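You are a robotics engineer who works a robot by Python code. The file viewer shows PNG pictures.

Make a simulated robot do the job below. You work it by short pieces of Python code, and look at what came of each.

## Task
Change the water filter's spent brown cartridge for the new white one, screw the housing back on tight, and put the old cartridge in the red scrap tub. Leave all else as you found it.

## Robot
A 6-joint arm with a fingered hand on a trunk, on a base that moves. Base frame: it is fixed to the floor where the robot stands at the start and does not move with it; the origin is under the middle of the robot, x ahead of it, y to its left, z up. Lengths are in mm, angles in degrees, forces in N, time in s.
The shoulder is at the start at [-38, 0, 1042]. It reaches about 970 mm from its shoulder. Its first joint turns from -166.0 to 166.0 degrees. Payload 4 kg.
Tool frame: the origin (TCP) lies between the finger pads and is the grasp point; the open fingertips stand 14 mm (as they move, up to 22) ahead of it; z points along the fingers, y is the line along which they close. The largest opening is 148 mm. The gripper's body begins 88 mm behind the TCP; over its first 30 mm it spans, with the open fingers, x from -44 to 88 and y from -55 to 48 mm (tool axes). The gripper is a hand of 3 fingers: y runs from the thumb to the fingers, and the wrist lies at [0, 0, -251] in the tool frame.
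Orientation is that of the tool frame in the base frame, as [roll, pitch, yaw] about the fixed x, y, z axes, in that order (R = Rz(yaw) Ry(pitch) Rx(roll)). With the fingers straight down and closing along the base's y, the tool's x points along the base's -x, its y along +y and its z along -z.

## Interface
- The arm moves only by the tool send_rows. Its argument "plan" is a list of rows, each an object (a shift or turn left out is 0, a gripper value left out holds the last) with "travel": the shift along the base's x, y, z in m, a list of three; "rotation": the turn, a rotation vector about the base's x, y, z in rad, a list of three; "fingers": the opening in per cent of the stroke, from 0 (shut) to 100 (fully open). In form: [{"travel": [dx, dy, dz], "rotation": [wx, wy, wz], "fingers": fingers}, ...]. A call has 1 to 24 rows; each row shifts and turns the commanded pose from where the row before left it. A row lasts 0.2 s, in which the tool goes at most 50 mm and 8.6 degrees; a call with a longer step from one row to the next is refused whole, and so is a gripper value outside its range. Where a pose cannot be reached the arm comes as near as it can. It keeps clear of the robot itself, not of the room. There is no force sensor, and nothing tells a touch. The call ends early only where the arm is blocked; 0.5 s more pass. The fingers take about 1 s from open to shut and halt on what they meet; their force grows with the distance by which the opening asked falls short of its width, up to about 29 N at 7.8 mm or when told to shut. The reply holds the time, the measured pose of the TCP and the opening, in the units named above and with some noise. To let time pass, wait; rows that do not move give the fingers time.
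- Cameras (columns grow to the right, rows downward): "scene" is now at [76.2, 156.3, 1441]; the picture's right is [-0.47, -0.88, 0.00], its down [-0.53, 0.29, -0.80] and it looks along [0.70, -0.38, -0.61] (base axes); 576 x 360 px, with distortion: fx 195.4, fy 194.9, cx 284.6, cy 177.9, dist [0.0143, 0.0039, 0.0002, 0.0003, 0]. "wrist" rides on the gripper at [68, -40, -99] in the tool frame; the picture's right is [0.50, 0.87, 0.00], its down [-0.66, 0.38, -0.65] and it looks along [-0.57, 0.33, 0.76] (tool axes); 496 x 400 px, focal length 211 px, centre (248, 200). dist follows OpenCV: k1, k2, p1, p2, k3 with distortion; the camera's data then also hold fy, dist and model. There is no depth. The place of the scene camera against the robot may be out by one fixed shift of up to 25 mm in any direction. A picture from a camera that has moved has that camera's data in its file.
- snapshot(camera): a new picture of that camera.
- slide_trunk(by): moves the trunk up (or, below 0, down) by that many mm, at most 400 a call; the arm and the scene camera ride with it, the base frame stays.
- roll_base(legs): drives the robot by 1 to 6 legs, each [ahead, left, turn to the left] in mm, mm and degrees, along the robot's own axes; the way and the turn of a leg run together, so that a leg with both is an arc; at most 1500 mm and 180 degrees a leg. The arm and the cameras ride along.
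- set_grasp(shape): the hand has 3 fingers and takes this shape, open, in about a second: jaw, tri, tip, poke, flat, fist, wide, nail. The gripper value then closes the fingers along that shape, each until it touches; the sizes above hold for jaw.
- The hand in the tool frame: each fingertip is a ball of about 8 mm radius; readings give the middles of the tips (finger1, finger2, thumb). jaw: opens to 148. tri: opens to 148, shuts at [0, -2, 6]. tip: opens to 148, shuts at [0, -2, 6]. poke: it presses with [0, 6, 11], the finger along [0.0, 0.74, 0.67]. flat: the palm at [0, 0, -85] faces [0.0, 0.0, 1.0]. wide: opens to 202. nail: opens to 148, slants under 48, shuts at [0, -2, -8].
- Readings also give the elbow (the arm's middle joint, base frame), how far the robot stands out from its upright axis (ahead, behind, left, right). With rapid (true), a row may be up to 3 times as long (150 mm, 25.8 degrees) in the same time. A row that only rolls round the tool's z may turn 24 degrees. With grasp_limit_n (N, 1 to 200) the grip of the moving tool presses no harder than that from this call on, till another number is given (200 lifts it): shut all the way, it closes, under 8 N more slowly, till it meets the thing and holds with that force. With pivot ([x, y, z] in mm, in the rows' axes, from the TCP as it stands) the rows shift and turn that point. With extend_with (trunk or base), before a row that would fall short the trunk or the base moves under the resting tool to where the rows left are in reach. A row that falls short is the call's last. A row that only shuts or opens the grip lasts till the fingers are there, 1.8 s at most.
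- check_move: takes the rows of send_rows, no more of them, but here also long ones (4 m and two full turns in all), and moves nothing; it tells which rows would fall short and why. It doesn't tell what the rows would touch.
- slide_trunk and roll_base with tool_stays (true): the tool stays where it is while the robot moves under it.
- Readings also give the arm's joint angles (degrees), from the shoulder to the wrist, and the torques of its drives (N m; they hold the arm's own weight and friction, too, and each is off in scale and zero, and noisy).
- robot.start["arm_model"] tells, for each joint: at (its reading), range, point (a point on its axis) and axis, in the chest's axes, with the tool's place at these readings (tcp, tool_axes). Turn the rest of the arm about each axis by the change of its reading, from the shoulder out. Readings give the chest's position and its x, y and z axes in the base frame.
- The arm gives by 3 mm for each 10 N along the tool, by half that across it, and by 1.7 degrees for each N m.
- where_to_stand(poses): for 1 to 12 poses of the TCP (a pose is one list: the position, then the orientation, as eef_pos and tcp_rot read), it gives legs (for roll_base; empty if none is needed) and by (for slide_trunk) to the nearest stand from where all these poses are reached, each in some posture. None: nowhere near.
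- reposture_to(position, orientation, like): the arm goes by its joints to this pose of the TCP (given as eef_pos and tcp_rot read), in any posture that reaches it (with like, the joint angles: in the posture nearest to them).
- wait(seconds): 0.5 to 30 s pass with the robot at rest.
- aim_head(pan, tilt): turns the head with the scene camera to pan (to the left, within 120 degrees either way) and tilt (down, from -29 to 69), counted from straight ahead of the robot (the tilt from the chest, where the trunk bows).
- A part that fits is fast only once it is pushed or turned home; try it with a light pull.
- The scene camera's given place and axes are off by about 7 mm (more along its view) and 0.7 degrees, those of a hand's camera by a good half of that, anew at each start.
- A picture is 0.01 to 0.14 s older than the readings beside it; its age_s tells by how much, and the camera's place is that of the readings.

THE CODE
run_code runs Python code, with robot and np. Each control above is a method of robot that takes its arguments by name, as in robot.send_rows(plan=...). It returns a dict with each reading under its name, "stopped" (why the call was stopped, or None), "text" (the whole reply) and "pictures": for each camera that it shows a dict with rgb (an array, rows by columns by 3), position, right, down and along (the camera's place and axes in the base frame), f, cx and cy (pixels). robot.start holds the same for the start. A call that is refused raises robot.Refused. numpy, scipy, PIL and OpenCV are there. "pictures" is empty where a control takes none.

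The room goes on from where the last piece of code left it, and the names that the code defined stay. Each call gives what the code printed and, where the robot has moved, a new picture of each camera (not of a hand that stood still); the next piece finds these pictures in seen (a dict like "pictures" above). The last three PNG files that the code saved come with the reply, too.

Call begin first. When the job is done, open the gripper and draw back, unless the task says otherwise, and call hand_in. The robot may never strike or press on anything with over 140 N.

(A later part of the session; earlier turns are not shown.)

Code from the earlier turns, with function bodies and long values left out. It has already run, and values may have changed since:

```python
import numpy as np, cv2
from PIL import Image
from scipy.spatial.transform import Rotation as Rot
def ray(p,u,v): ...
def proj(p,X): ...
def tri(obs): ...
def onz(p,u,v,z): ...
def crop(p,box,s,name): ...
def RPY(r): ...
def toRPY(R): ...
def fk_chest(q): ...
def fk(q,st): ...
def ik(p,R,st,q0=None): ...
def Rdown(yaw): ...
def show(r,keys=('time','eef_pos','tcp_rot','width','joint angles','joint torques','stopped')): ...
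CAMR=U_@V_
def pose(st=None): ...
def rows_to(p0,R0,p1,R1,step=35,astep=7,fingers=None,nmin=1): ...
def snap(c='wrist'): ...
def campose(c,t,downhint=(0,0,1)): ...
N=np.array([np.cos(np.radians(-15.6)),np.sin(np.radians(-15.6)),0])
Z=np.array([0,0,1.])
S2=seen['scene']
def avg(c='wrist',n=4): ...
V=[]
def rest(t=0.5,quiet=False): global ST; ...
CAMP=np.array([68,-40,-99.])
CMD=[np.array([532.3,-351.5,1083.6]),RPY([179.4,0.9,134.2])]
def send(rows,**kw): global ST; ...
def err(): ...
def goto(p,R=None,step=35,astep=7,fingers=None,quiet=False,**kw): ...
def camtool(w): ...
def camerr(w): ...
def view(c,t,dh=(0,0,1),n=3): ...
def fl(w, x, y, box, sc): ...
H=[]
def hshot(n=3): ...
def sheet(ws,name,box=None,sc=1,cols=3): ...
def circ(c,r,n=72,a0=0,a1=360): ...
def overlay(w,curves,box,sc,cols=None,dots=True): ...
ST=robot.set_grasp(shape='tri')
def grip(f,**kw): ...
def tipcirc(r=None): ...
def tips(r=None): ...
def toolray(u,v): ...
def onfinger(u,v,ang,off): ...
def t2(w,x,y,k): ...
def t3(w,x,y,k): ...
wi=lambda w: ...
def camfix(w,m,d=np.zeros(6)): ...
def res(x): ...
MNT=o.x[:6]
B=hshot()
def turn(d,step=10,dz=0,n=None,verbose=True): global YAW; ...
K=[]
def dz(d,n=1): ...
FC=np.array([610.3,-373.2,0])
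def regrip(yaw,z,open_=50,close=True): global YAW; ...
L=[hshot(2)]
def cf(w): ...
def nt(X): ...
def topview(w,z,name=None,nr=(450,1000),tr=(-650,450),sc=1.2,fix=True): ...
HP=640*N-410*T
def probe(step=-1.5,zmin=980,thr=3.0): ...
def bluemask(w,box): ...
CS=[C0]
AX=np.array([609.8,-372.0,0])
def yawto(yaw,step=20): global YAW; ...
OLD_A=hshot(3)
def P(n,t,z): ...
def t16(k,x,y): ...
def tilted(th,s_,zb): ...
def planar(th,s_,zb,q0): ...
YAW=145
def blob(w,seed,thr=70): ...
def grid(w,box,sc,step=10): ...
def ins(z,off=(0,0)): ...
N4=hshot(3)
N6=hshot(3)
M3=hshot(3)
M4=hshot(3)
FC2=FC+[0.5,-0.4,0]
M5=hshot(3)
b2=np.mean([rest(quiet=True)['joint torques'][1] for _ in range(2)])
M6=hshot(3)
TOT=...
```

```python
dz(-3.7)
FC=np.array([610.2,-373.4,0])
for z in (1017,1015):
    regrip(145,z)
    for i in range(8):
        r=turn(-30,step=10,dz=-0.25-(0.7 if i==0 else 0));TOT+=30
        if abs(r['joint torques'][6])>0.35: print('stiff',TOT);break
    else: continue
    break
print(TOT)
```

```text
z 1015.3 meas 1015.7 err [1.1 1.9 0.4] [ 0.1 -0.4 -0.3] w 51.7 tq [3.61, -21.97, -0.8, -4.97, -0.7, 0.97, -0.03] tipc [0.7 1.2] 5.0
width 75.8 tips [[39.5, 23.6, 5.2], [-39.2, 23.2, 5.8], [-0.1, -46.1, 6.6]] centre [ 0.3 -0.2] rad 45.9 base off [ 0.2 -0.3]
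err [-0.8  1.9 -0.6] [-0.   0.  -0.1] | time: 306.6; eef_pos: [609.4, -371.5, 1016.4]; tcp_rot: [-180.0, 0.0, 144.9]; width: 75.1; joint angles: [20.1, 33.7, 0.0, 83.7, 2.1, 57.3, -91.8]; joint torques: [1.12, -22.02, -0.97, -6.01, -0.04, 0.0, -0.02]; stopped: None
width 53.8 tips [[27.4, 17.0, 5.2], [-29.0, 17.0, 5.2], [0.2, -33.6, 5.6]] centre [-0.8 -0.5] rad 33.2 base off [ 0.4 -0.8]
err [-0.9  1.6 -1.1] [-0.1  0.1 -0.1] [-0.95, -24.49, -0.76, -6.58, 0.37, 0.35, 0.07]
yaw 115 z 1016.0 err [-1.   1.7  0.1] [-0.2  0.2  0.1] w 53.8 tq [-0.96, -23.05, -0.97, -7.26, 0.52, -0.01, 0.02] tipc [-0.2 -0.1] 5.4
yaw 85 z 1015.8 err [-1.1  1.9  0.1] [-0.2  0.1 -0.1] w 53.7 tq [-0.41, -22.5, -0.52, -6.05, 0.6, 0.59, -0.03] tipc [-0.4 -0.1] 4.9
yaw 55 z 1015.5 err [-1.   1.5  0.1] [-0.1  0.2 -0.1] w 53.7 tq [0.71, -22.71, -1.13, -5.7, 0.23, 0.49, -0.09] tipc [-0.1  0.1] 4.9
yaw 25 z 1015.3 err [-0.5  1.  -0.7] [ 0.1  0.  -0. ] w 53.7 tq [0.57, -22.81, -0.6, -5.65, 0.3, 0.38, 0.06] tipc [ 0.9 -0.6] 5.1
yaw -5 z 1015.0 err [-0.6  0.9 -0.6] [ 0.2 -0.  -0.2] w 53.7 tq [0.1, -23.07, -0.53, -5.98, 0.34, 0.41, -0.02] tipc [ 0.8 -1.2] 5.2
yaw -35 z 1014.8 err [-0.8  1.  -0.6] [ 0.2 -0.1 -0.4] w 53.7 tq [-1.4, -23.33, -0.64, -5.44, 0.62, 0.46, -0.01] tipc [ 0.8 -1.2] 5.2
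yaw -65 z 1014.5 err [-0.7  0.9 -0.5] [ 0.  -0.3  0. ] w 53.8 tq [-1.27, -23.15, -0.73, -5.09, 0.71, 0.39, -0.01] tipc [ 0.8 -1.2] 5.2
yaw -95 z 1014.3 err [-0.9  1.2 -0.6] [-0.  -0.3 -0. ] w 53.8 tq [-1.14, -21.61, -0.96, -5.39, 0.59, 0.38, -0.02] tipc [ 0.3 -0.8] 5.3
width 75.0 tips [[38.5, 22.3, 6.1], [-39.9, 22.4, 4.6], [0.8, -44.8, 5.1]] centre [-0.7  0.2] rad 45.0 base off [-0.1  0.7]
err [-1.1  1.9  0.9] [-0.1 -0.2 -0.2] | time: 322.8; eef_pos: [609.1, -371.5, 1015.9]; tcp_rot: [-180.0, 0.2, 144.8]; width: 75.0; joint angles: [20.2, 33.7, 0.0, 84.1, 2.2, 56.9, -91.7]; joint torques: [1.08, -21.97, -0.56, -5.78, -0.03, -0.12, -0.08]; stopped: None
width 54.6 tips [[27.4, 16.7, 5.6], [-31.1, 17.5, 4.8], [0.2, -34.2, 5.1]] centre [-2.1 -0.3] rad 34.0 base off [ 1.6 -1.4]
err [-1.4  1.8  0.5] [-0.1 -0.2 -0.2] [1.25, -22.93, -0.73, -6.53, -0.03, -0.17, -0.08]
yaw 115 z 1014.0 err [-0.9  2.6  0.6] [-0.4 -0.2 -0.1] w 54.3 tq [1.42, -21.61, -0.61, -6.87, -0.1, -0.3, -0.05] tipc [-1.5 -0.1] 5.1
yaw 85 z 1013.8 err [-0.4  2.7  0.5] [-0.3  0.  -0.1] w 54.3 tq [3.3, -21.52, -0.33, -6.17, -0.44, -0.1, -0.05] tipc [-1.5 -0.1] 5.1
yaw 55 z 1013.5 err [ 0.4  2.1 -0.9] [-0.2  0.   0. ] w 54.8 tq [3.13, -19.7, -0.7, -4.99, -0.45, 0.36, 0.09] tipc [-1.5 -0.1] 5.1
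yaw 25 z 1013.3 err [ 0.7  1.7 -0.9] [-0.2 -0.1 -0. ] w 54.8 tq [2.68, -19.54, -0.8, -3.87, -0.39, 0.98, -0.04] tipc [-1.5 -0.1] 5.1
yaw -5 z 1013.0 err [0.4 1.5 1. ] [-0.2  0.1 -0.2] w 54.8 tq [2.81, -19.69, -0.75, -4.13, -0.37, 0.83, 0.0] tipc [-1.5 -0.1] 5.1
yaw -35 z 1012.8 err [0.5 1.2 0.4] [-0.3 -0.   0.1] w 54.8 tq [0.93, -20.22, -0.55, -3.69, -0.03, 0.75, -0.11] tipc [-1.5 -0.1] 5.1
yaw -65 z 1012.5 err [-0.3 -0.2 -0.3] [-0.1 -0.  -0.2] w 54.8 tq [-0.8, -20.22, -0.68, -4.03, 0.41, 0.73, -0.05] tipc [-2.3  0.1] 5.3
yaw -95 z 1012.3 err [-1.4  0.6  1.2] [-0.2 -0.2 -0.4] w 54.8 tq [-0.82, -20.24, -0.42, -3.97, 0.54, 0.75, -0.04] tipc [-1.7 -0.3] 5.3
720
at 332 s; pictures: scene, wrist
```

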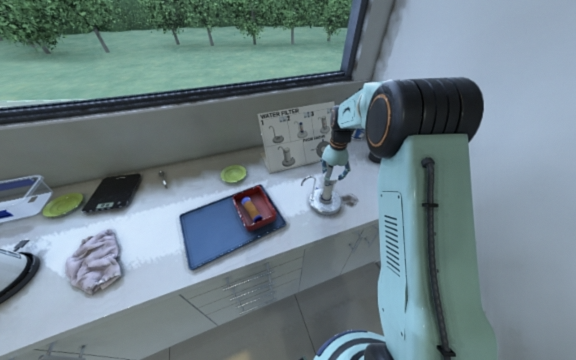

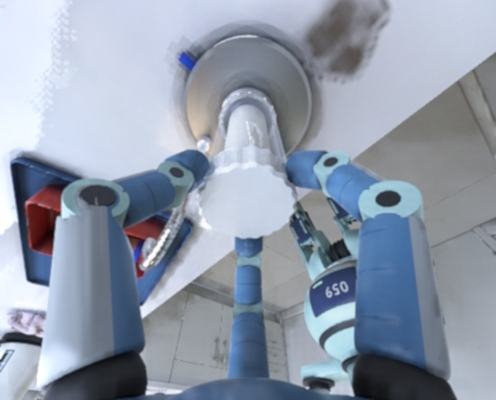

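```python
dz(1)
regrip(145,1013.5,close=False)
grip(43);rest(quiet=True);grip(0,grasp_limit_n=4);grip(0,grasp_limit_n=200)
TP=[]
for i in range(4):
    r=turn(-30,step=10,dz=-0.25-(0.5 if i==0 else 0));TOT+=30
    if abs(r['joint torques'][6])>0.3: print('stiff',TOT);break
TP.append(snap())
while YAW>-95 and abs(ST['joint torques'][6])<0.5:
    r=turn(-7.5,step=4,dz=-0.06);TOT+=7.5;TP.append(snap())
print(TOT)
sheet(TP[-8:],'a.png',(180,120,320,250),2.8,4)
```

```text
z 1013.3 meas 1013.6 err [-1.5  0.6  0.3] [-0.1 -0.1 -0.4] w 54.3 tq [-0.68, -20.57, -0.85, -4.28, 0.48, 0.8, 0.0] tipc [-1.7 -0.3] 5.3
width 73.9 tips [[38.9, 23.0, 5.7], [-39.1, 22.5, 6.0], [-0.1, -44.7, 5.8]] centre [0.  0.3] rad 45.0 base off [-0.3 -0. ]
err [-1.   2.  -0.7] [ 0.  -0.  -0.2] | time: 338.0; eef_pos: [609.2, -371.4, 1012.8]; tcp_rot: [180.0, 0.0, 144.8]; width: 73.3; joint angles: [20.2, 34.0, 0.0, 84.1, 2.3, 56.8, -91.6]; joint torques: [0.64, -21.59, -0.6, -6.15, -0.01, -0.09, 0.0]; stopped: None
width 63.1 tips [[34.0, 20.3, 5.7], [-33.6, 20.5, 5.5], [-1.1, -40.5, 5.5]] centre [ 0.1 -0.7] rad 39.8 base off [-0.5 -0.5]
width 55.3 tips [[29.0, 15.8, 6.2], [-32.5, 18.0, 5.5], [-0.1, -36.4, 6.1]] centre [-2.4 -0.9] rad 35.6 base off [ 1.4 -2.1]
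width 52.8 tips [[28.4, 16.1, 5.4], [-29.2, 17.5, 5.6], [0.2, -33.2, 4.9]] centre [-0.8  0.1] rad 33.3 base off [ 0.7 -0.4]
yaw 115 z 1012.8 err [-2.2  2.5 -0.4] [0.  0.1 0.1] w 53.0 tq [1.06, -25.16, -0.85, -7.91, -0.06, -0.03, -0.01] tipc [-1.1  0.3] 5.0
yaw 85 z 1012.5 err [-0.5  2.4 -0.6] [ 0.   0.2 -0.1] w 52.8 tq [3.93, -25.06, -1.05, -7.45, -0.69, -0.11, 0.02] tipc [-1.1  0.3] 5.0
yaw 55 z 1012.2 err [-0.   2.1 -1. ] [ 0.2 -0.  -0.1] w 52.8 tq [4.63, -24.96, -0.64, -7.55, -0.87, -0.11, -0.08] tipc [-1.1  0.3] 5.0
yaw 25 z 1012.0 err [-0.6  2.2 -0.6] [ 0.  -0.1  0.1] w 52.8 tq [4.76, -24.24, -0.72, -6.41, -0.85, 0.34, 0.01] tipc [-1.1  0.2] 5.2
yaw 18 z 1011.9 err [-0.5  2.  -0.6] [ 0.1 -0.3 -0. ] w 52.8 tq [4.74, -24.39, -0.63, -7.01, -0.86, 0.33, 0.0] tipc [-1.1  0.2] 5.2
yaw 10 z 1011.9 err [-0.4  1.7 -0.7] [ 0.2 -0.2  0.1] w 52.7 tq [4.48, -23.96, -0.45, -5.71, -0.89, 0.56, -0.01] tipc [-1.1  0.2] 5.2
yaw 2 z 1011.8 err [-0.3  2.5 -1.1] [-0.2 -0.1 -0. ] w 52.7 tq [4.46, -24.33, -0.84, -5.91, -0.97, 0.72, 0.03] tipc [-1.1  0.2] 5.2
yaw -5 z 1011.8 err [-0.   2.5 -1.2] [-0.  -0.1 -0. ] w 52.7 tq [2.83, -24.98, -0.75, -6.13, -0.39, 0.74, -0.07] tipc [-0.9  0.1] 5.1
yaw -12 z 1011.7 err [-0.   2.3 -1.2] [ 0.1 -0.1  0.1] w 52.7 tq [3.0, -24.79, -0.45, -6.1, -0.31, 0.76, 0.04] tipc [-0.9  0.1] 5.1
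yaw -20 z 1011.6 err [-0.3  2.1 -1.1] [ 0.2 -0.1  0.2] w 52.5 tq [3.09, -24.6, -0.59, -6.1, -0.27, 0.7, 0.17] tipc [-0.9  0.2] 4.8
yaw -28 z 1011.6 err [ 0.5  0.6 -1. ] [-0.1 -0.2  0.4] w 52.5 tq [2.54, -24.86, -0.81, -5.91, -0.11, 0.65, 0.21] tipc [-1.5 -0.2] 4.8
yaw -35 z 1011.5 err [ 0.2  0.2 -0.9] [0.1 0.  0.7] w 52.7 tq [1.97, -24.54, -0.52, -6.99, 0.2, 0.38, 0.36] tipc [-1.5 -0.2] 4.8
yaw -42 z 1011.5 err [-1.5  1.5 -1.9] [0.1 0.1 0.7] w 52.7 tq [0.14, -25.69, -0.71, -7.35, 0.77, 0.22, 0.33] tipc [-1.6  0.1] 5.1
yaw -50 z 1011.4 err [-0.9  3.4 -0.6] [0.2 0.3 1. ] w 52.7 tq [1.25, -26.53, -0.59, -8.5, 0.4, -0.36, 0.5] tipc [-1.4  0.2] 5.4
915.0
at 353 s; pictures: scene, wrist, a.png
```

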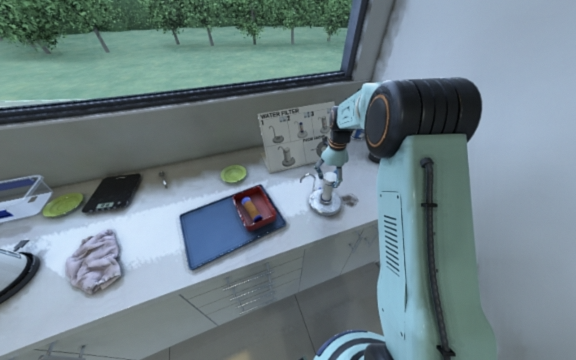

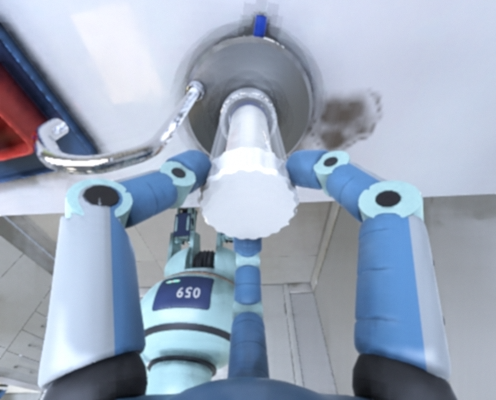

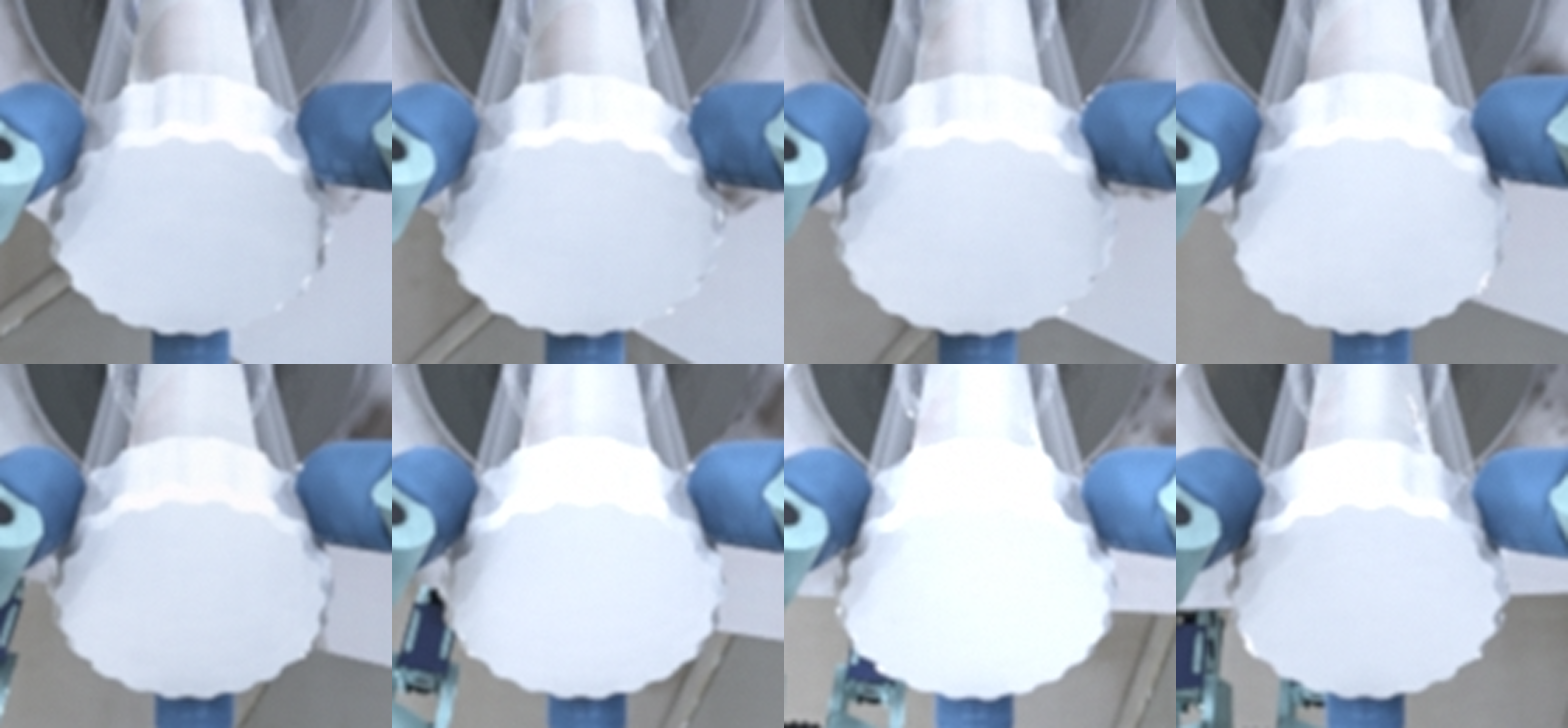

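```python
def polar(w,ztop,cen=(0,0),r0=20,r1=34):
    # unwrap the cap's top plane in the tool frame; angles: tool frame
    a=np.radians(np.arange(0,360,.5));rr=np.arange(r0,r1,.1)
    X=np.stack([cen[0]+rr[:,None]*np.cos(a),cen[1]+rr[:,None]*np.sin(a),np.full((len(rr),len(a)),ztop)],-1)
    C=Rot.from_rotvec(np.radians(MNT[3:])).as_matrix()@CAMR
    c=(X-CAMP-MNT[:3])@C
    u=248+211.2*c[...,0]/c[...,2];v=200+211.2*c[...,1]/c[...,2]
    return cv2.remap(w['rgb'],u.astype(np.float32),v.astype(np.float32),cv2.INTER_CUBIC)
def stack(ws,ztop,name):
    out=[]
    for w in ws:
        im=polar(w,ztop,(-.5,.3),23,32).astype(float)
        g=im.mean(2);g=np.clip((g-np.percentile(g,20))/(np.percentile(g,99)-np.percentile(g,20)),0,1)**2*255
        im=cv2.resize(np.repeat(g[...,None],3,2).astype(np.uint8),None,fx=2,fy=1).copy()
        for x in range(0,1440,80):cv2.line(im,(x,0),(x,10),(255,0,0),1)
        cv2.putText(im,f"{toRPY(camtool(w)[1])[2]:.0f}",(5,40),0,.7,(255,0,0),2)
        out.append(im)
    Image.fromarray(np.vstack(out)).save(name)
stack(TP[-9:]+[B],-8.5,'a.png')
```

```text
at 353 s; pictures: a.png
```

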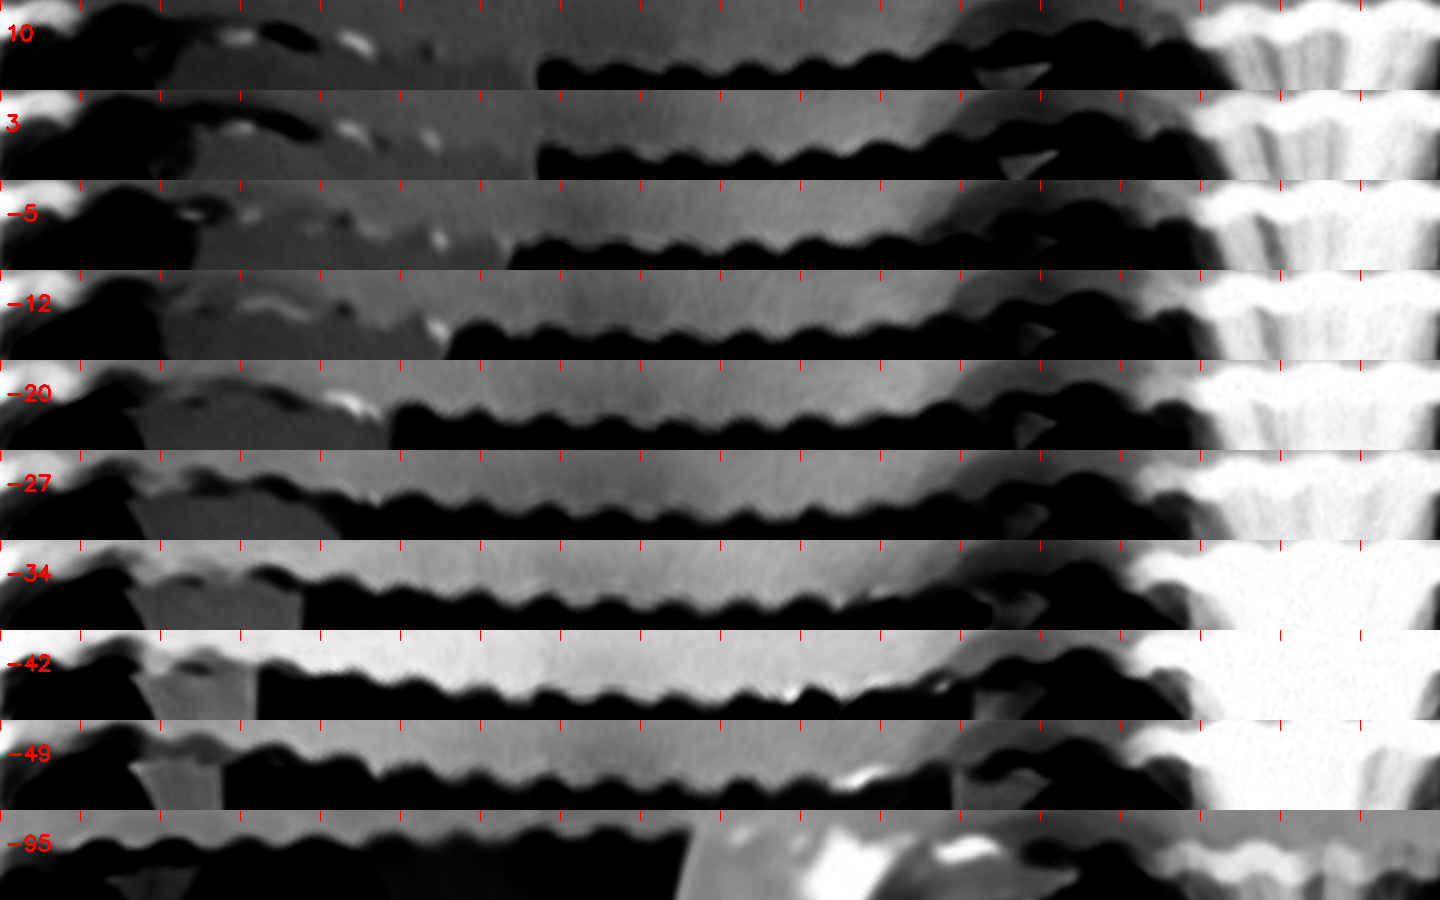

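```python
TQ=[TP[-1]]
for i in range(8):
    r=turn(-2.5,step=2.5,dz=-0.02);TOT+=2.5;rest(quiet=True);print('   ',ST['joint torques'][6],err()[1]);TQ.append(snap())
    if ST['joint torques'][6]>0.8: break
print(TOT)
stack(TQ,-8.5,'a.png')
```

```text
yaw -52 z 1011.4 err [-0.7  2.8 -0.1] [ 0.1 -0.1  0.9] w 52.2 tq [3.53, -25.93, -0.78, -8.04, 0.1, -0.55, 0.51] tipc [-1.4  1. ] 5.5
    0.51 [ 0.1 -0.2  0.9]
yaw -55 z 1011.4 err [-0.2  3.7 -0.9] [0.2 0.  1.1] w 52.2 tq [3.83, -26.0, -0.69, -8.36, -0.07, -0.17, 0.48] tipc [-1.9  0.4] 5.3
    0.52 [0.2 0.  1. ]
yaw -58 z 1011.3 err [-0.4  3.5 -0.8] [0.2 0.  1.2] w 52.2 tq [3.03, -25.2, -0.72, -7.37, -0.12, -0.11, 0.57] tipc [-1.7  1.2] 5.3
    0.52 [0.2 0.  1.2]
yaw -60 z 1011.3 err [-1.1  2.  -0.2] [0.3 0.1 1.1] w 52.3 tq [2.56, -25.33, -0.59, -7.65, 0.04, -0.11, 0.52] tipc [-1.7  0.8] 5.6
    0.6 [0.3 0.1 1.1]
yaw -62 z 1011.3 err [-0.9  1.7 -0.1] [0.2 0.  1.1] w 52.3 tq [2.06, -24.76, -0.62, -7.64, 0.23, -0.08, 0.56] tipc [-1.7  0.8] 5.6
    0.57 [0.2 0.  1.1]
yaw -65 z 1011.3 err [-1.3  2.   0. ] [0.4 0.1 1.1] w 52.3 tq [1.88, -24.8, -0.56, -7.86, 0.37, -0.18, 0.61] tipc [-1.7  0.8] 5.6
    0.62 [0.4 0.1 1.1]
yaw -68 z 1011.3 err [-1.   2.1  0.1] [0.3 0.  1.1] w 52.3 tq [2.06, -25.11, -0.44, -7.32, 0.29, -0.26, 0.56] tipc [-2.  1.] 5.4
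    0.58 [0.3 0.  1.1]
yaw -70 z 1011.2 err [-1.5  2.3  0.2] [0.3 0.  1.2] w 52.3 tq [1.91, -25.41, -0.81, -6.85, 0.41, 0.01, 0.64] tipc [-2.  1.] 5.4
    0.61 [0.3 0.  1. ]
935.0
at 362 s; pictures: scene, wrist, a.png
```

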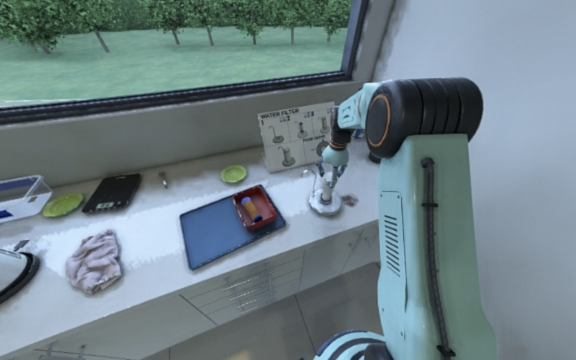

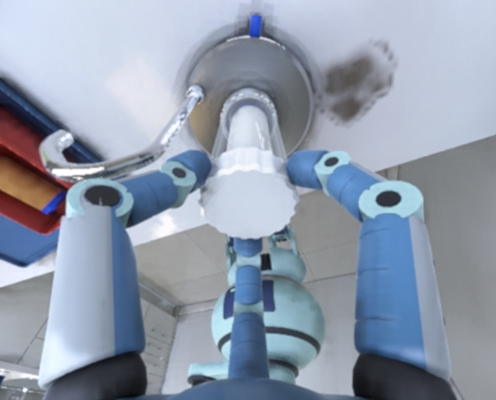

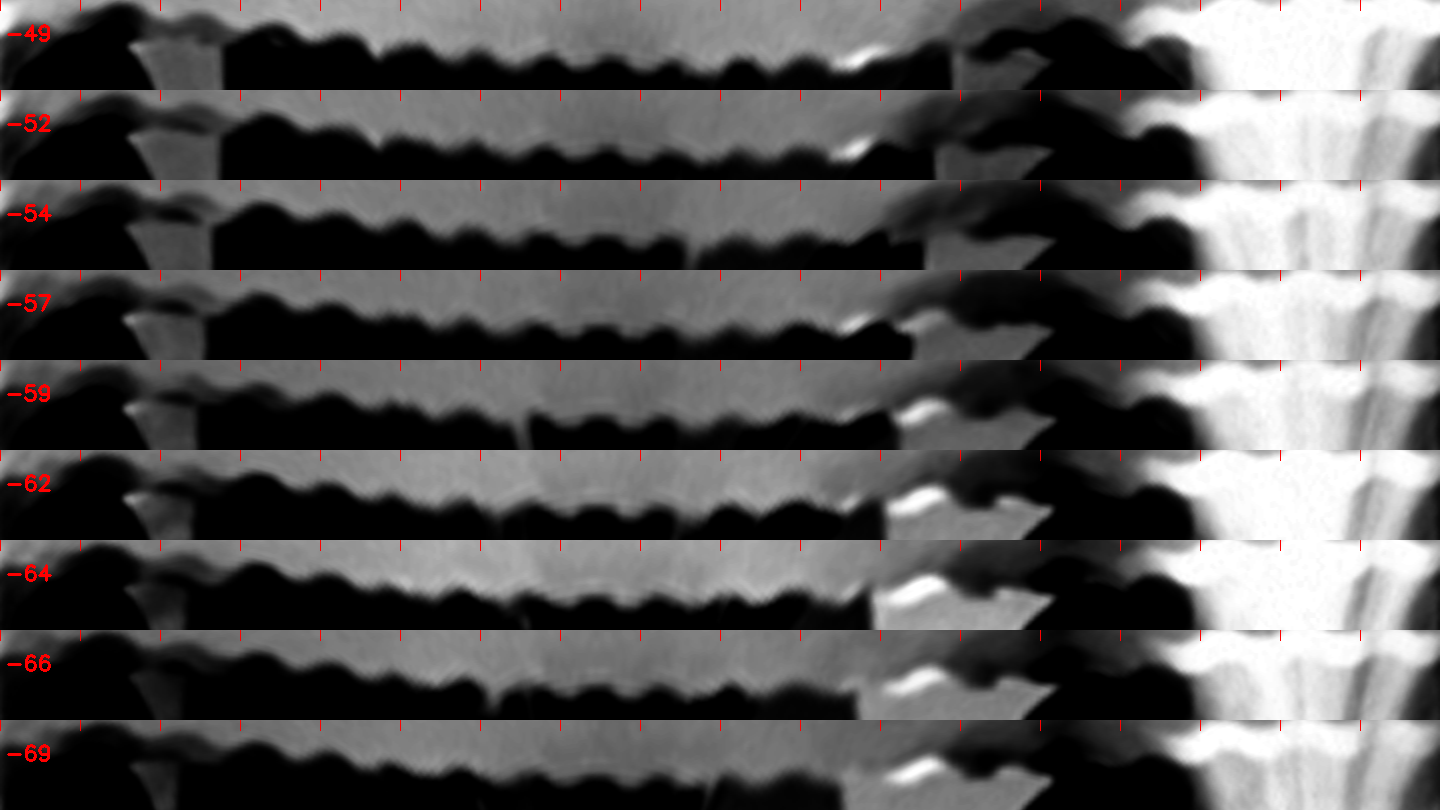

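```python
def stub(w):
    im=w['rgb'].astype(float);b=im[...,2]-np.maximum(im[...,0],im[...,1])
    m=(b>60)&(im[...,0]<90)
    c=cf(w);best=None
    n,lab=cv2.connectedComponents(m.astype(np.uint8))
    for k in range(1,n):
        ys,xs=np.nonzero(lab==k)
        if not 15<len(xs)<500: continue
        X=onz(c,xs.mean(),ys.mean(),868);d=X-AX
        if 65<np.hypot(*d[:2])<92 and (best is None or len(xs)>best[0]): best=(len(xs),round(np.degrees(np.arctan2(d[1],d[0])),1),round(np.hypot(*d[:2]),1))
    return best
for nm,ws_ in dict(H=H,B=[B],K=K,old=[CS[1],CS[2],OLD_A,N4,N6],TP=TP,TQ=TQ).items():
    print(nm,[(round(toRPY(camtool(w)[1])[2]),stub(w) and stub(w)[1:]) for w in ws_])
```

```text
H [(134, None), (-160, (np.float64(-15.5), np.float64(75.6))), (134, None), (74, (np.float64(-15.9), np.float64(76.9))), (14, (np.float64(-15.7), np.float64(77.1))), (-46, (np.float64(-15.5), np.float64(76.1))), (-106, (np.float64(-15.0), np.float64(76.7)))]
B [(-95, (np.float64(-15.8), np.float64(76.0)))]
K [(-35, (np.float64(-14.9), np.float64(75.6))), (-5, (np.float64(-15.3), np.float64(76.3))), (25, (np.float64(-15.5), np.float64(77.3))), (55, (np.float64(-15.1), np.float64(76.5))), (85, None), (115, None), (145, None)]
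old [(25, (np.float64(-15.7), np.float64(76.9))), (-95, (np.float64(-15.2), np.float64(74.8))), (25, (np.float64(-15.2), np.float64(77.3))), (25, (np.float64(-14.8), np.float64(75.7))), (25, (np.float64(-15.9), np.float64(77.6)))]
TP [(25, (np.float64(-15.5), np.float64(77.3))), (17, (np.float64(-15.6), np.float64(77.1))), (10, (np.float64(-14.6), np.float64(76.8))), (3, (np.float64(-15.8), np.float64(75.1))), (-5, (np.float64(-15.5), np.float64(77.2))), (-12, (np.float64(-15.5), np.float64(76.3))), (-20, (np.float64(-15.4), np.float64(76.3))), (-27, (np.float64(-16.6), np.float64(76.5))), (-34, (np.float64(-17.0), np.float64(75.4))), (-42, (np.float64(-19.9), np.float64(72.1))), (-49, (np.float64(-25.3), np.float64(71.2)))]
TQ [(-49, (np.float64(-25.3), np.float64(71.2))), (-52, (np.float64(-26.7), np.float64(73.3))), (-54, (np.float64(-29.0), np.float64(73.3))), (-57, (np.float64(-31.1), np.float64(73.1))), (-59, (np.float64(-32.7), np.float64(72.9))), (-62, (np.float64(-35.0), np.float64(74.1))), (-64, (np.float64(-37.2), np.float64(72.0))), (-66, (np.float64(-40.2), np.float64(72.0))), (-69, (np.float64(-42.5), np.float64(72.5)))]
at 362 s; pictures: none, as the robot has not moved
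```

```python
turn(2,step=2)
Q0=hshot(2);print(stub(Q0))
for i in range(6):
    dz(2)
Q1=hshot(2);print(stub(Q1))
sheet([grid(w,(165,10,335,245),3.5) for w in (B,Q0,Q1)],'a.png',cols=3)
```

```text
yaw -68 z 1011.2 err [-1.4  1.9  0.1] [ 0.4 -0.1  0.6] w 52.7 tq [1.26, -23.45, -0.59, -5.95, 0.27, 0.35, 0.42] tipc [-2.9  1. ] 5.3
  camerr [-1.   2.  -0.3] [ 0.5 -0.2  0.6]   err [-1.4  2.   0.1] [ 0.4 -0.1  0.6] [20.3, 34.1, 0.0, 84.0, 2.7, 56.9, 120.2]
(217, np.float64(-42.4), np.float64(72.6))
z 1013.2 meas 1011.6 err [-1.6  1.7 -1.6] [0.4 0.1 0.5] w 52.7 tq [3.27, -27.19, -0.47, -7.96, -0.21, 0.2, 0.33] tipc [-2.9  0.4] 5.2
z 1015.2 meas 1012.4 err [-0.4  3.  -2.8] [0.4 0.1 0.4] w 52.5 tq [2.14, -30.52, -0.56, -9.55, 0.04, -0.33, 0.34] tipc [-2.9  1.9] 5.1
z 1017.2 meas 1012.9 err [-0.3  3.2 -4.3] [ 0.4 -0.   0.1] w 52.4 tq [1.68, -32.92, -0.79, -10.99, 0.0, -0.18, 0.07] tipc [-2.9  1.9] 5.1
z 1019.2 meas 1013.4 err [-0.   2.  -5.8] [ 0.4  0.1 -0.1] w 52.4 tq [1.52, -36.01, -0.7, -11.67, 0.01, -0.02, 0.03] tipc [-2.2  2. ] 5.2
z 1021.2 meas 1016.9 err [-1.2  2.8 -4.3] [ 0.3  0.1 -0. ] w 52.4 tq [1.6, -35.59, -0.71, -11.27, 0.13, -0.06, -0.04] tipc [-2.2  2. ] 5.2
z 1023.2 meas 1017.9 err [-0.8  1.7 -5.3] [ 0.3  0.1 -0. ] w 52.4 tq [1.78, -36.11, -0.65, -11.55, 0.14, -0.05, -0.03] tipc [-2.2  2. ] 5.2
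  camerr [ 0.   2.1 -7.3] [ 0.4  0.1 -0.3]   err [-0.8  1.7 -5.6] [ 0.3  0.1 -0. ] [20.3, 33.7, 0.0, 83.6, 2.5, 57.8, 121.1]
(213, np.float64(-43.6), np.float64(73.3))
at 367 s; pictures: scene, wrist, a.png
```

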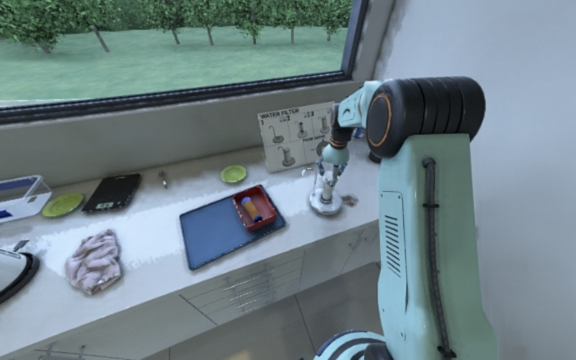

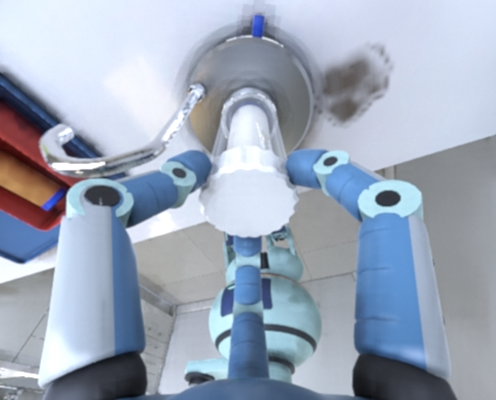

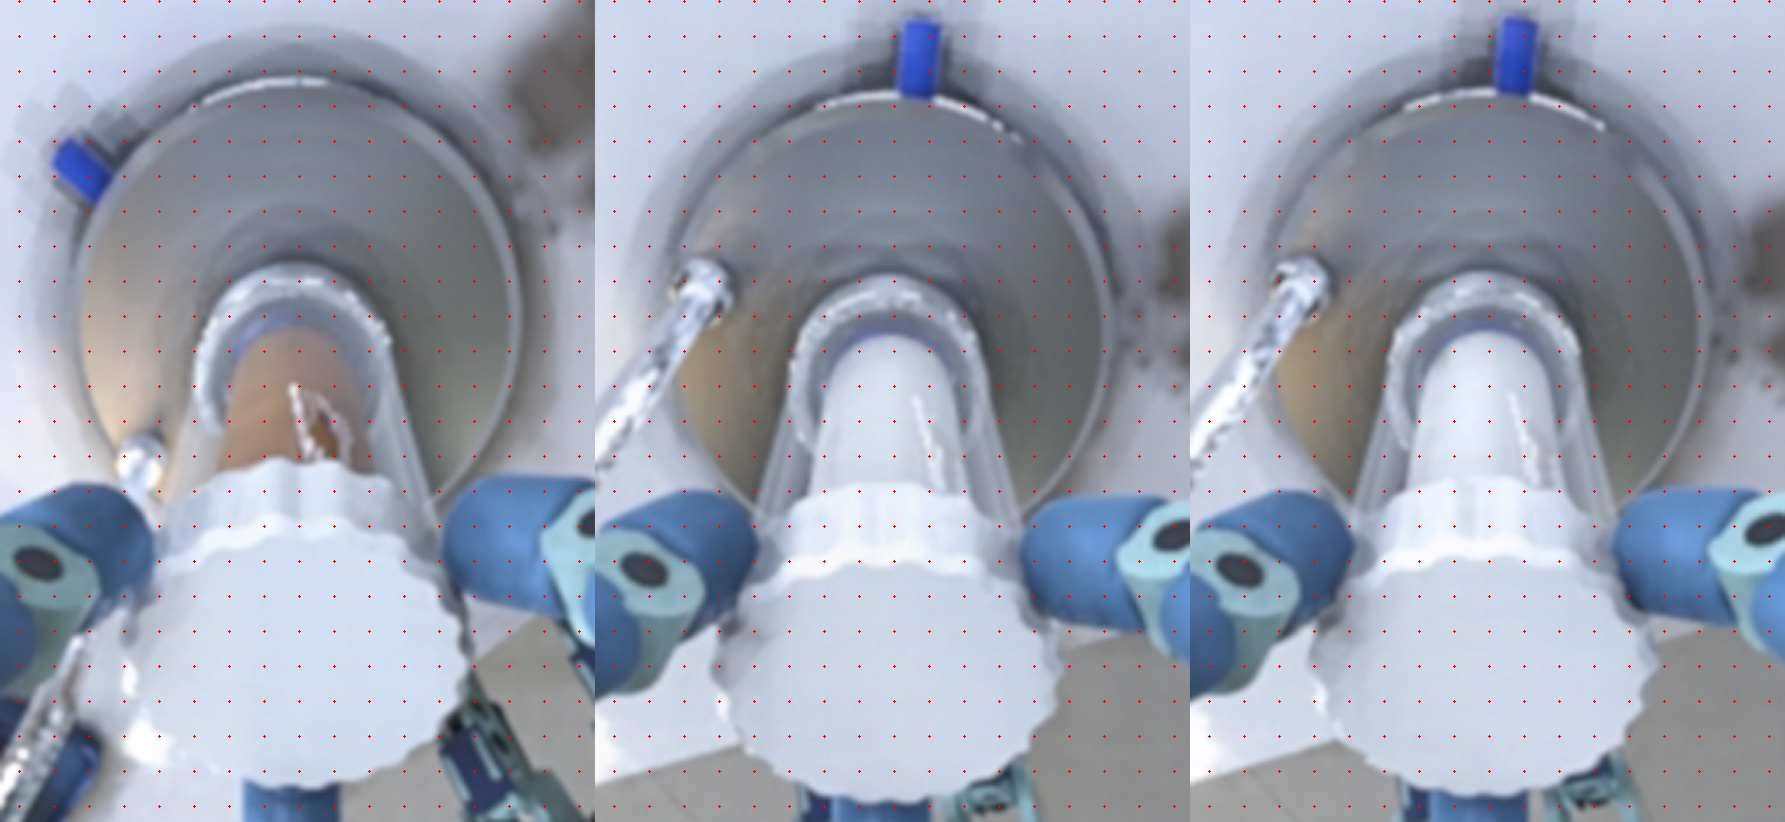

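```python
QS=[]
for i in range(4):
    turn(7,step=3.5);w=avg(n=2);QS.append(w);print('   stub',stub(w))
sheet([grid(w,(165,10,335,245),3.5) for w in (Q1,QS[-1])],'a.png',cols=2)
```

```text
yaw -61 z 1023.2 err [-1.1  1.6 -5.3] [-0.1  0.2 -0.3] w 52.0 tq [1.43, -35.59, -0.68, -11.89, 0.05, -0.1, -0.02] tipc [-1.6  1.7] 5.5
   stub (210, np.float64(-36.9), np.float64(73.1))
yaw -54 z 1023.2 err [-1.3  2.1 -5.4] [ 0.3  0.1 -0.3] w 52.0 tq [1.86, -35.51, -0.85, -11.91, 0.11, -0.05, -0.08] tipc [-1.6  1.7] 5.5
   stub (209, np.float64(-30.0), np.float64(73.4))
yaw -47 z 1023.2 err [-1.   1.5 -4.2] [-0.1 -0.1 -0.3] w 52.0 tq [1.35, -35.05, -1.1, -11.6, 0.02, 0.05, 0.06] tipc [-1.6  1.7] 5.5
   stub (217, np.float64(-23.1), np.float64(74.9))
yaw -40 z 1023.2 err [-1.1  1.  -4.5] [-0.   0.1  0.2] w 52.0 tq [2.0, -36.12, -1.1, -11.4, 0.0, 0.04, 0.0] tipc [-1.6  1.7] 5.5
   stub (217, np.float64(-16.1), np.float64(73.0))
at 371 s; pictures: scene, wrist, a.png
```

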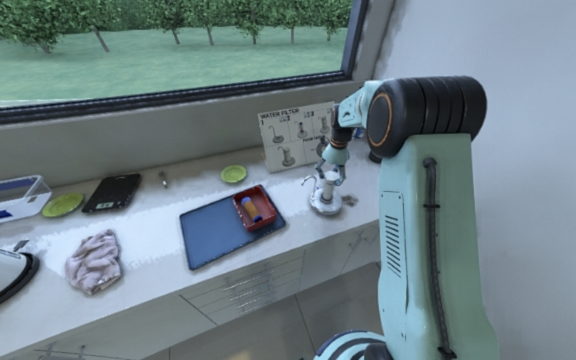

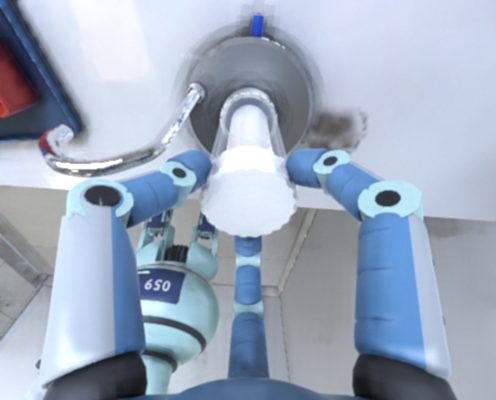

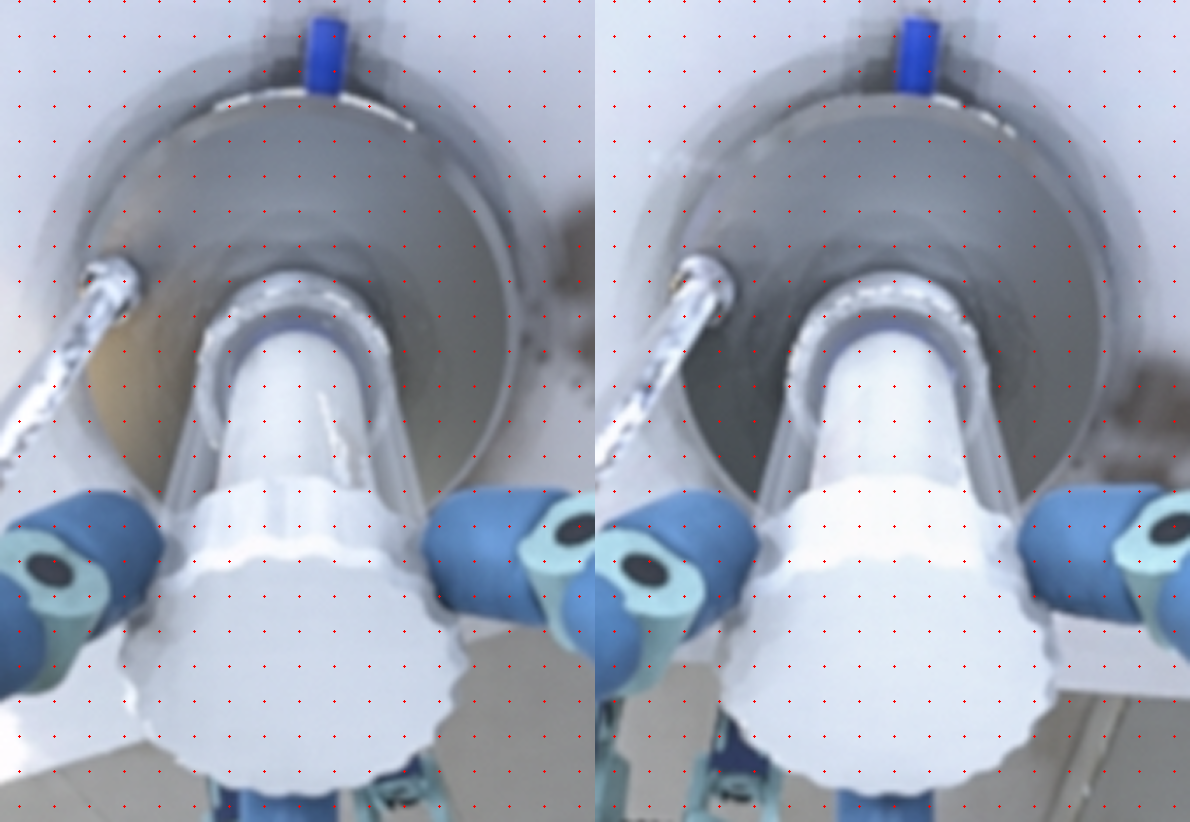

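```python
turn(0.7,step=1)
for i in range(6): dz(-2)
Q2=hshot(2);print(stub(Q2))
send([{'fingers':f} for f in (34,36,38,40,42)]);rest(quiet=True);tips()
Q3=hshot(2);print(stub(Q3))
goto(FC+1030*Z,step=6);goto(FC+1075*Z,step=15)
grip(100)
yawto(-46);Q4=hshot(3);print(stub(Q4),stub(H[5]))
sheet([grid(w,(140,5,350,210),3.5) for w in (H[5],Q4)],'a.png',cols=2)
```

```text
yaw -39 z 1023.2 err [-0.2  2.1 -6. ] [ 0.1  0.1 -0.1] w 52.0 tq [1.5, -35.59, -0.79, -11.92, 0.04, -0.08, -0.09] tipc [-1.6  1.7] 5.5
z 1021.2 meas 1014.7 err [-0.5  1.  -6.5] [ 0.1  0.1 -0.1] w 52.0 tq [1.64, -35.27, -0.56, -11.78, 0.07, -0.06, -0.06] tipc [-1.6  1.7] 5.5
z 1019.2 meas 1013.4 err [-1.5  1.  -5.8] [ 0.1  0.1 -0.1] w 52.0 tq [1.21, -35.36, -0.71, -11.65, 0.03, 0.05, -0.05] tipc [-1.6  1.7] 5.5
z 1017.2 meas 1013.0 err [-1.4  0.5 -4.2] [ 0.1  0.1 -0.1] w 52.0 tq [1.05, -32.79, -0.75, -10.62, 0.34, 0.02, -0.14] tipc [-1.6  1.7] 5.5
z 1015.2 meas 1013.8 err [-0.9  0.8 -1.4] [ 0.1  0.  -0.1] w 52.0 tq [1.75, -30.51, -0.67, -8.92, 0.19, 0.4, -0.17] tipc [-1.6  1.7] 5.5
z 1013.2 meas 1013.6 err [-0.9  0.7  0.4] [ 0.1  0.  -0.1] w 52.0 tq [1.36, -27.17, -0.89, -7.96, 0.04, 0.37, -0.12] tipc [-1.6  1.7] 5.5
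z 1011.2 meas 1013.3 err [-0.9  0.8  2.1] [ 0.1  0.  -0.1] w 52.0 tq [1.59, -23.54, -0.86, -6.52, -0.07, 0.4, -0.01] tipc [-1.6  1.7] 5.5
  camerr [-0.6  0.5  0.5] [ 0.1  0.1 -0.1]   err [-1.   1.3  0.6] [ 0.1  0.  -0.1] [20.2, 34.1, 0.0, 83.9, 2.2, 56.9, 92.5]
(227, np.float64(-15.5), np.float64(74.0))
width 62.4 tips [[33.7, 19.6, 6.2], [-33.9, 20.1, 6.2], [0.5, -38.7, 5.6]] centre [-0.2  0.3] rad 39.0 base off [-0.4 -0.1]
  camerr [-2.8  1.8 -0.4] [ 0.1  0.1 -0.2]   err [-2.7  2.  -0.8] [ 0.1  0.  -0.1] [20.2, 34.1, 0.0, 84.1, 2.3, 56.7, 92.4]
(225, np.float64(-15.4), np.float64(72.5))
err [-0.2  1.7  0.6] [ 0.1 -0.1 -0.1] | time: 380.0; eef_pos: [610.0, -371.7, 1030.6]; tcp_rot: [-179.9, 0.0, -39.4]; width: 62.4; joint angles: [20.3, 32.9, 0.0, 82.8, 2.2, 59.2, 92.5]; joint torques: [1.28, -21.43, -0.63, -6.06, 0.05, 0.02, -0.12]; stopped: None
err [-0.   2.7  1.6] [ 0.1 -0.1 -0.1] | time: 381.2; eef_pos: [610.2, -370.7, 1076.6]; tcp_rot: [-179.9, 0.0, -39.4]; width: 62.4; joint angles: [20.3, 30.0, 0.0, 79.7, 2.1, 65.1, 92.7]; joint torques: [1.17, -20.34, -0.64, -6.79, 0.05, 0.02, -0.07]; stopped: None
width 147.6 tips [[70.9, 41.3, 5.7], [-70.7, 40.9, 5.8], [0.2, -82.8, 6.2]] centre [ 0.2 -0.6] rad 82.2 base off [0.6 0.3]
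  camerr [-1.2  2.8  1.1] [ 0.2  0.  -0.1]   err [-1.8  1.6  0.8] [0.1 0.2 0. ] [20.4, 30.1, 0.0, 79.7, 2.1, 65.1, 99.3]
(142, np.float64(-14.6), np.float64(72.7)) (155, np.float64(-15.5), np.float64(76.1))
at 384 s; pictures: scene, wrist, a.png
```

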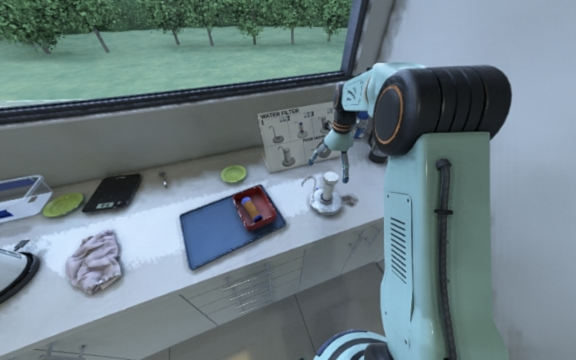

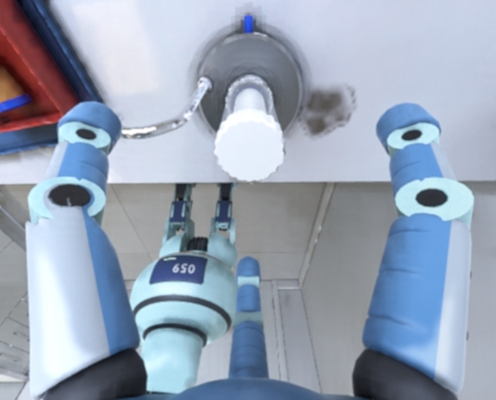

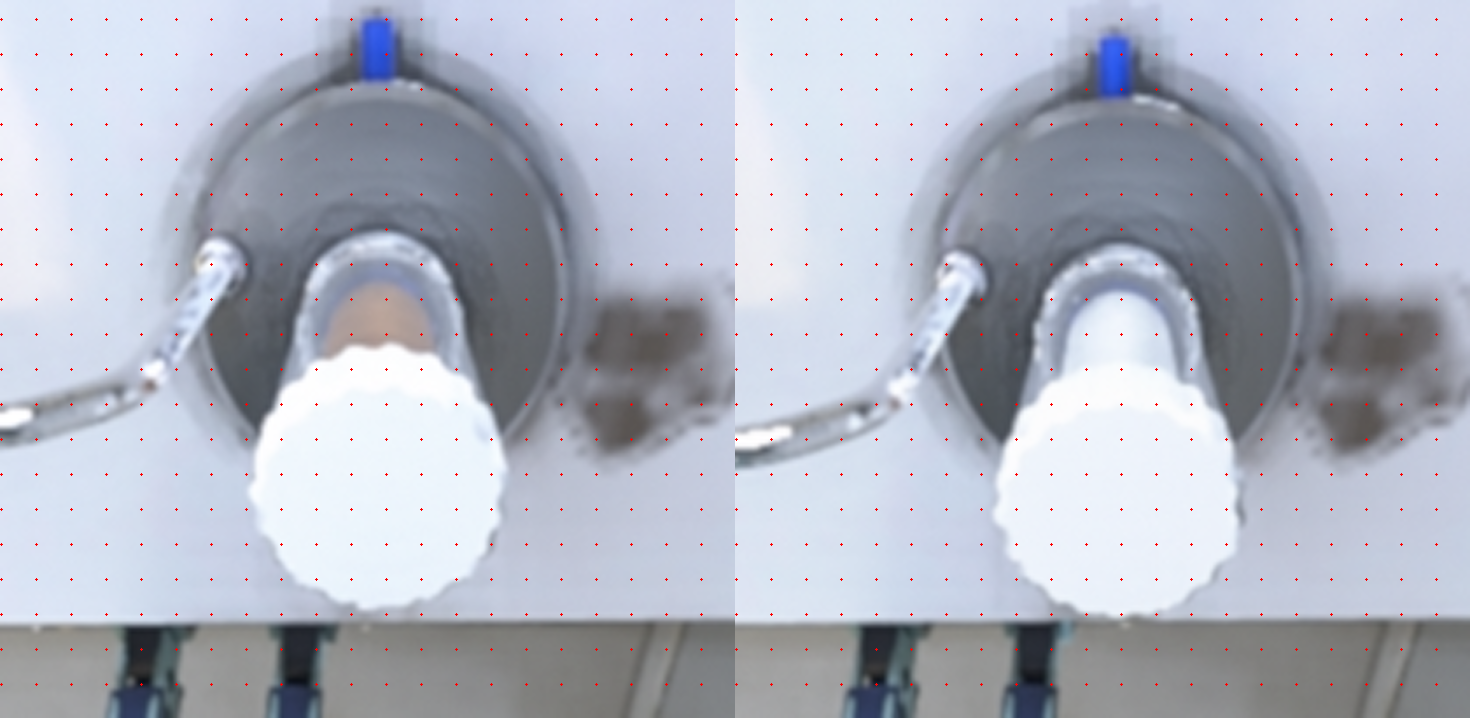

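```python
goto(FC+1110*Z,step=20,quiet=True);yawto(134)
goto(FC-125*N+1110*Z,Rdown(134),step=25,quiet=True)
F0=np.array([617,-372,0.])
w=view(F0-234*N+1080*Z,F0-4*N+940*Z)
sheet([grid(x,(185,95,355,290),4) [::-1,::-1] for x in (V[1],w)],'a.png',cols=2)
goto(CMD[0]+110*Z-30*N,step=25,quiet=True)
goto(P(400,-260,1180),Rdown(150),step=35)
rest(2)
SF=avg('scene',4)
sheet([S2,SF],'b.png',(150,90,450,290),2.6,2)
```

```text
[ 493. -337. 1010.] [171.  15. 133.] [  29.9   13.3    0.   124.    28.    24.7 -113.4] 0.0
err [-1.   2.7 -0. ] [ 0.2  0.2 -0.1] | time: 389.2; eef_pos: [492.3, -334.4, 1010.0]; tcp_rot: [170.9, 15.2, 133.0]; width: 147.9; joint angles: [29.6, 13.0, 0.0, 124.3, 27.6, 24.7, -112.7]; joint torques: [0.58, -14.16, -0.49, -4.99, 0.1, -0.14, -0.05]; stopped: None
  camerr [-0.2  5.   0.8] [-0.1  0.  -0.2]   err [-0.9  3.  -0. ] [ 0.1  0.1 -0.1]
err [0.4 1.3 2.6] [-0.1 -0.2 -0.1] | time: 392.5; eef_pos: [315.7, -356.7, 1182.6]; tcp_rot: [180.0, 0.2, 149.9]; width: 147.9; joint angles: [48.9, -5.2, 0.0, 113.8, 4.6, 67.7, -126.0]; joint torques: [0.46, -8.06, -0.8, -6.3, -0.01, -0.01, -0.03]; stopped: None
time: 394.5; eef_pos: [315.9, -356.6, 1182.3]; tcp_rot: [180.0, 0.1, 149.9]; width: 147.9; joint angles: [48.8, -5.2, 0.0, 113.8, 4.5, 67.7, -125.8]; joint torques: [1.02, -8.77, -0.8, -6.41, -0.04, -0.05, 0.0]; stopped: None
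at 394 s; pictures: scene, wrist, a.png, b.png
```

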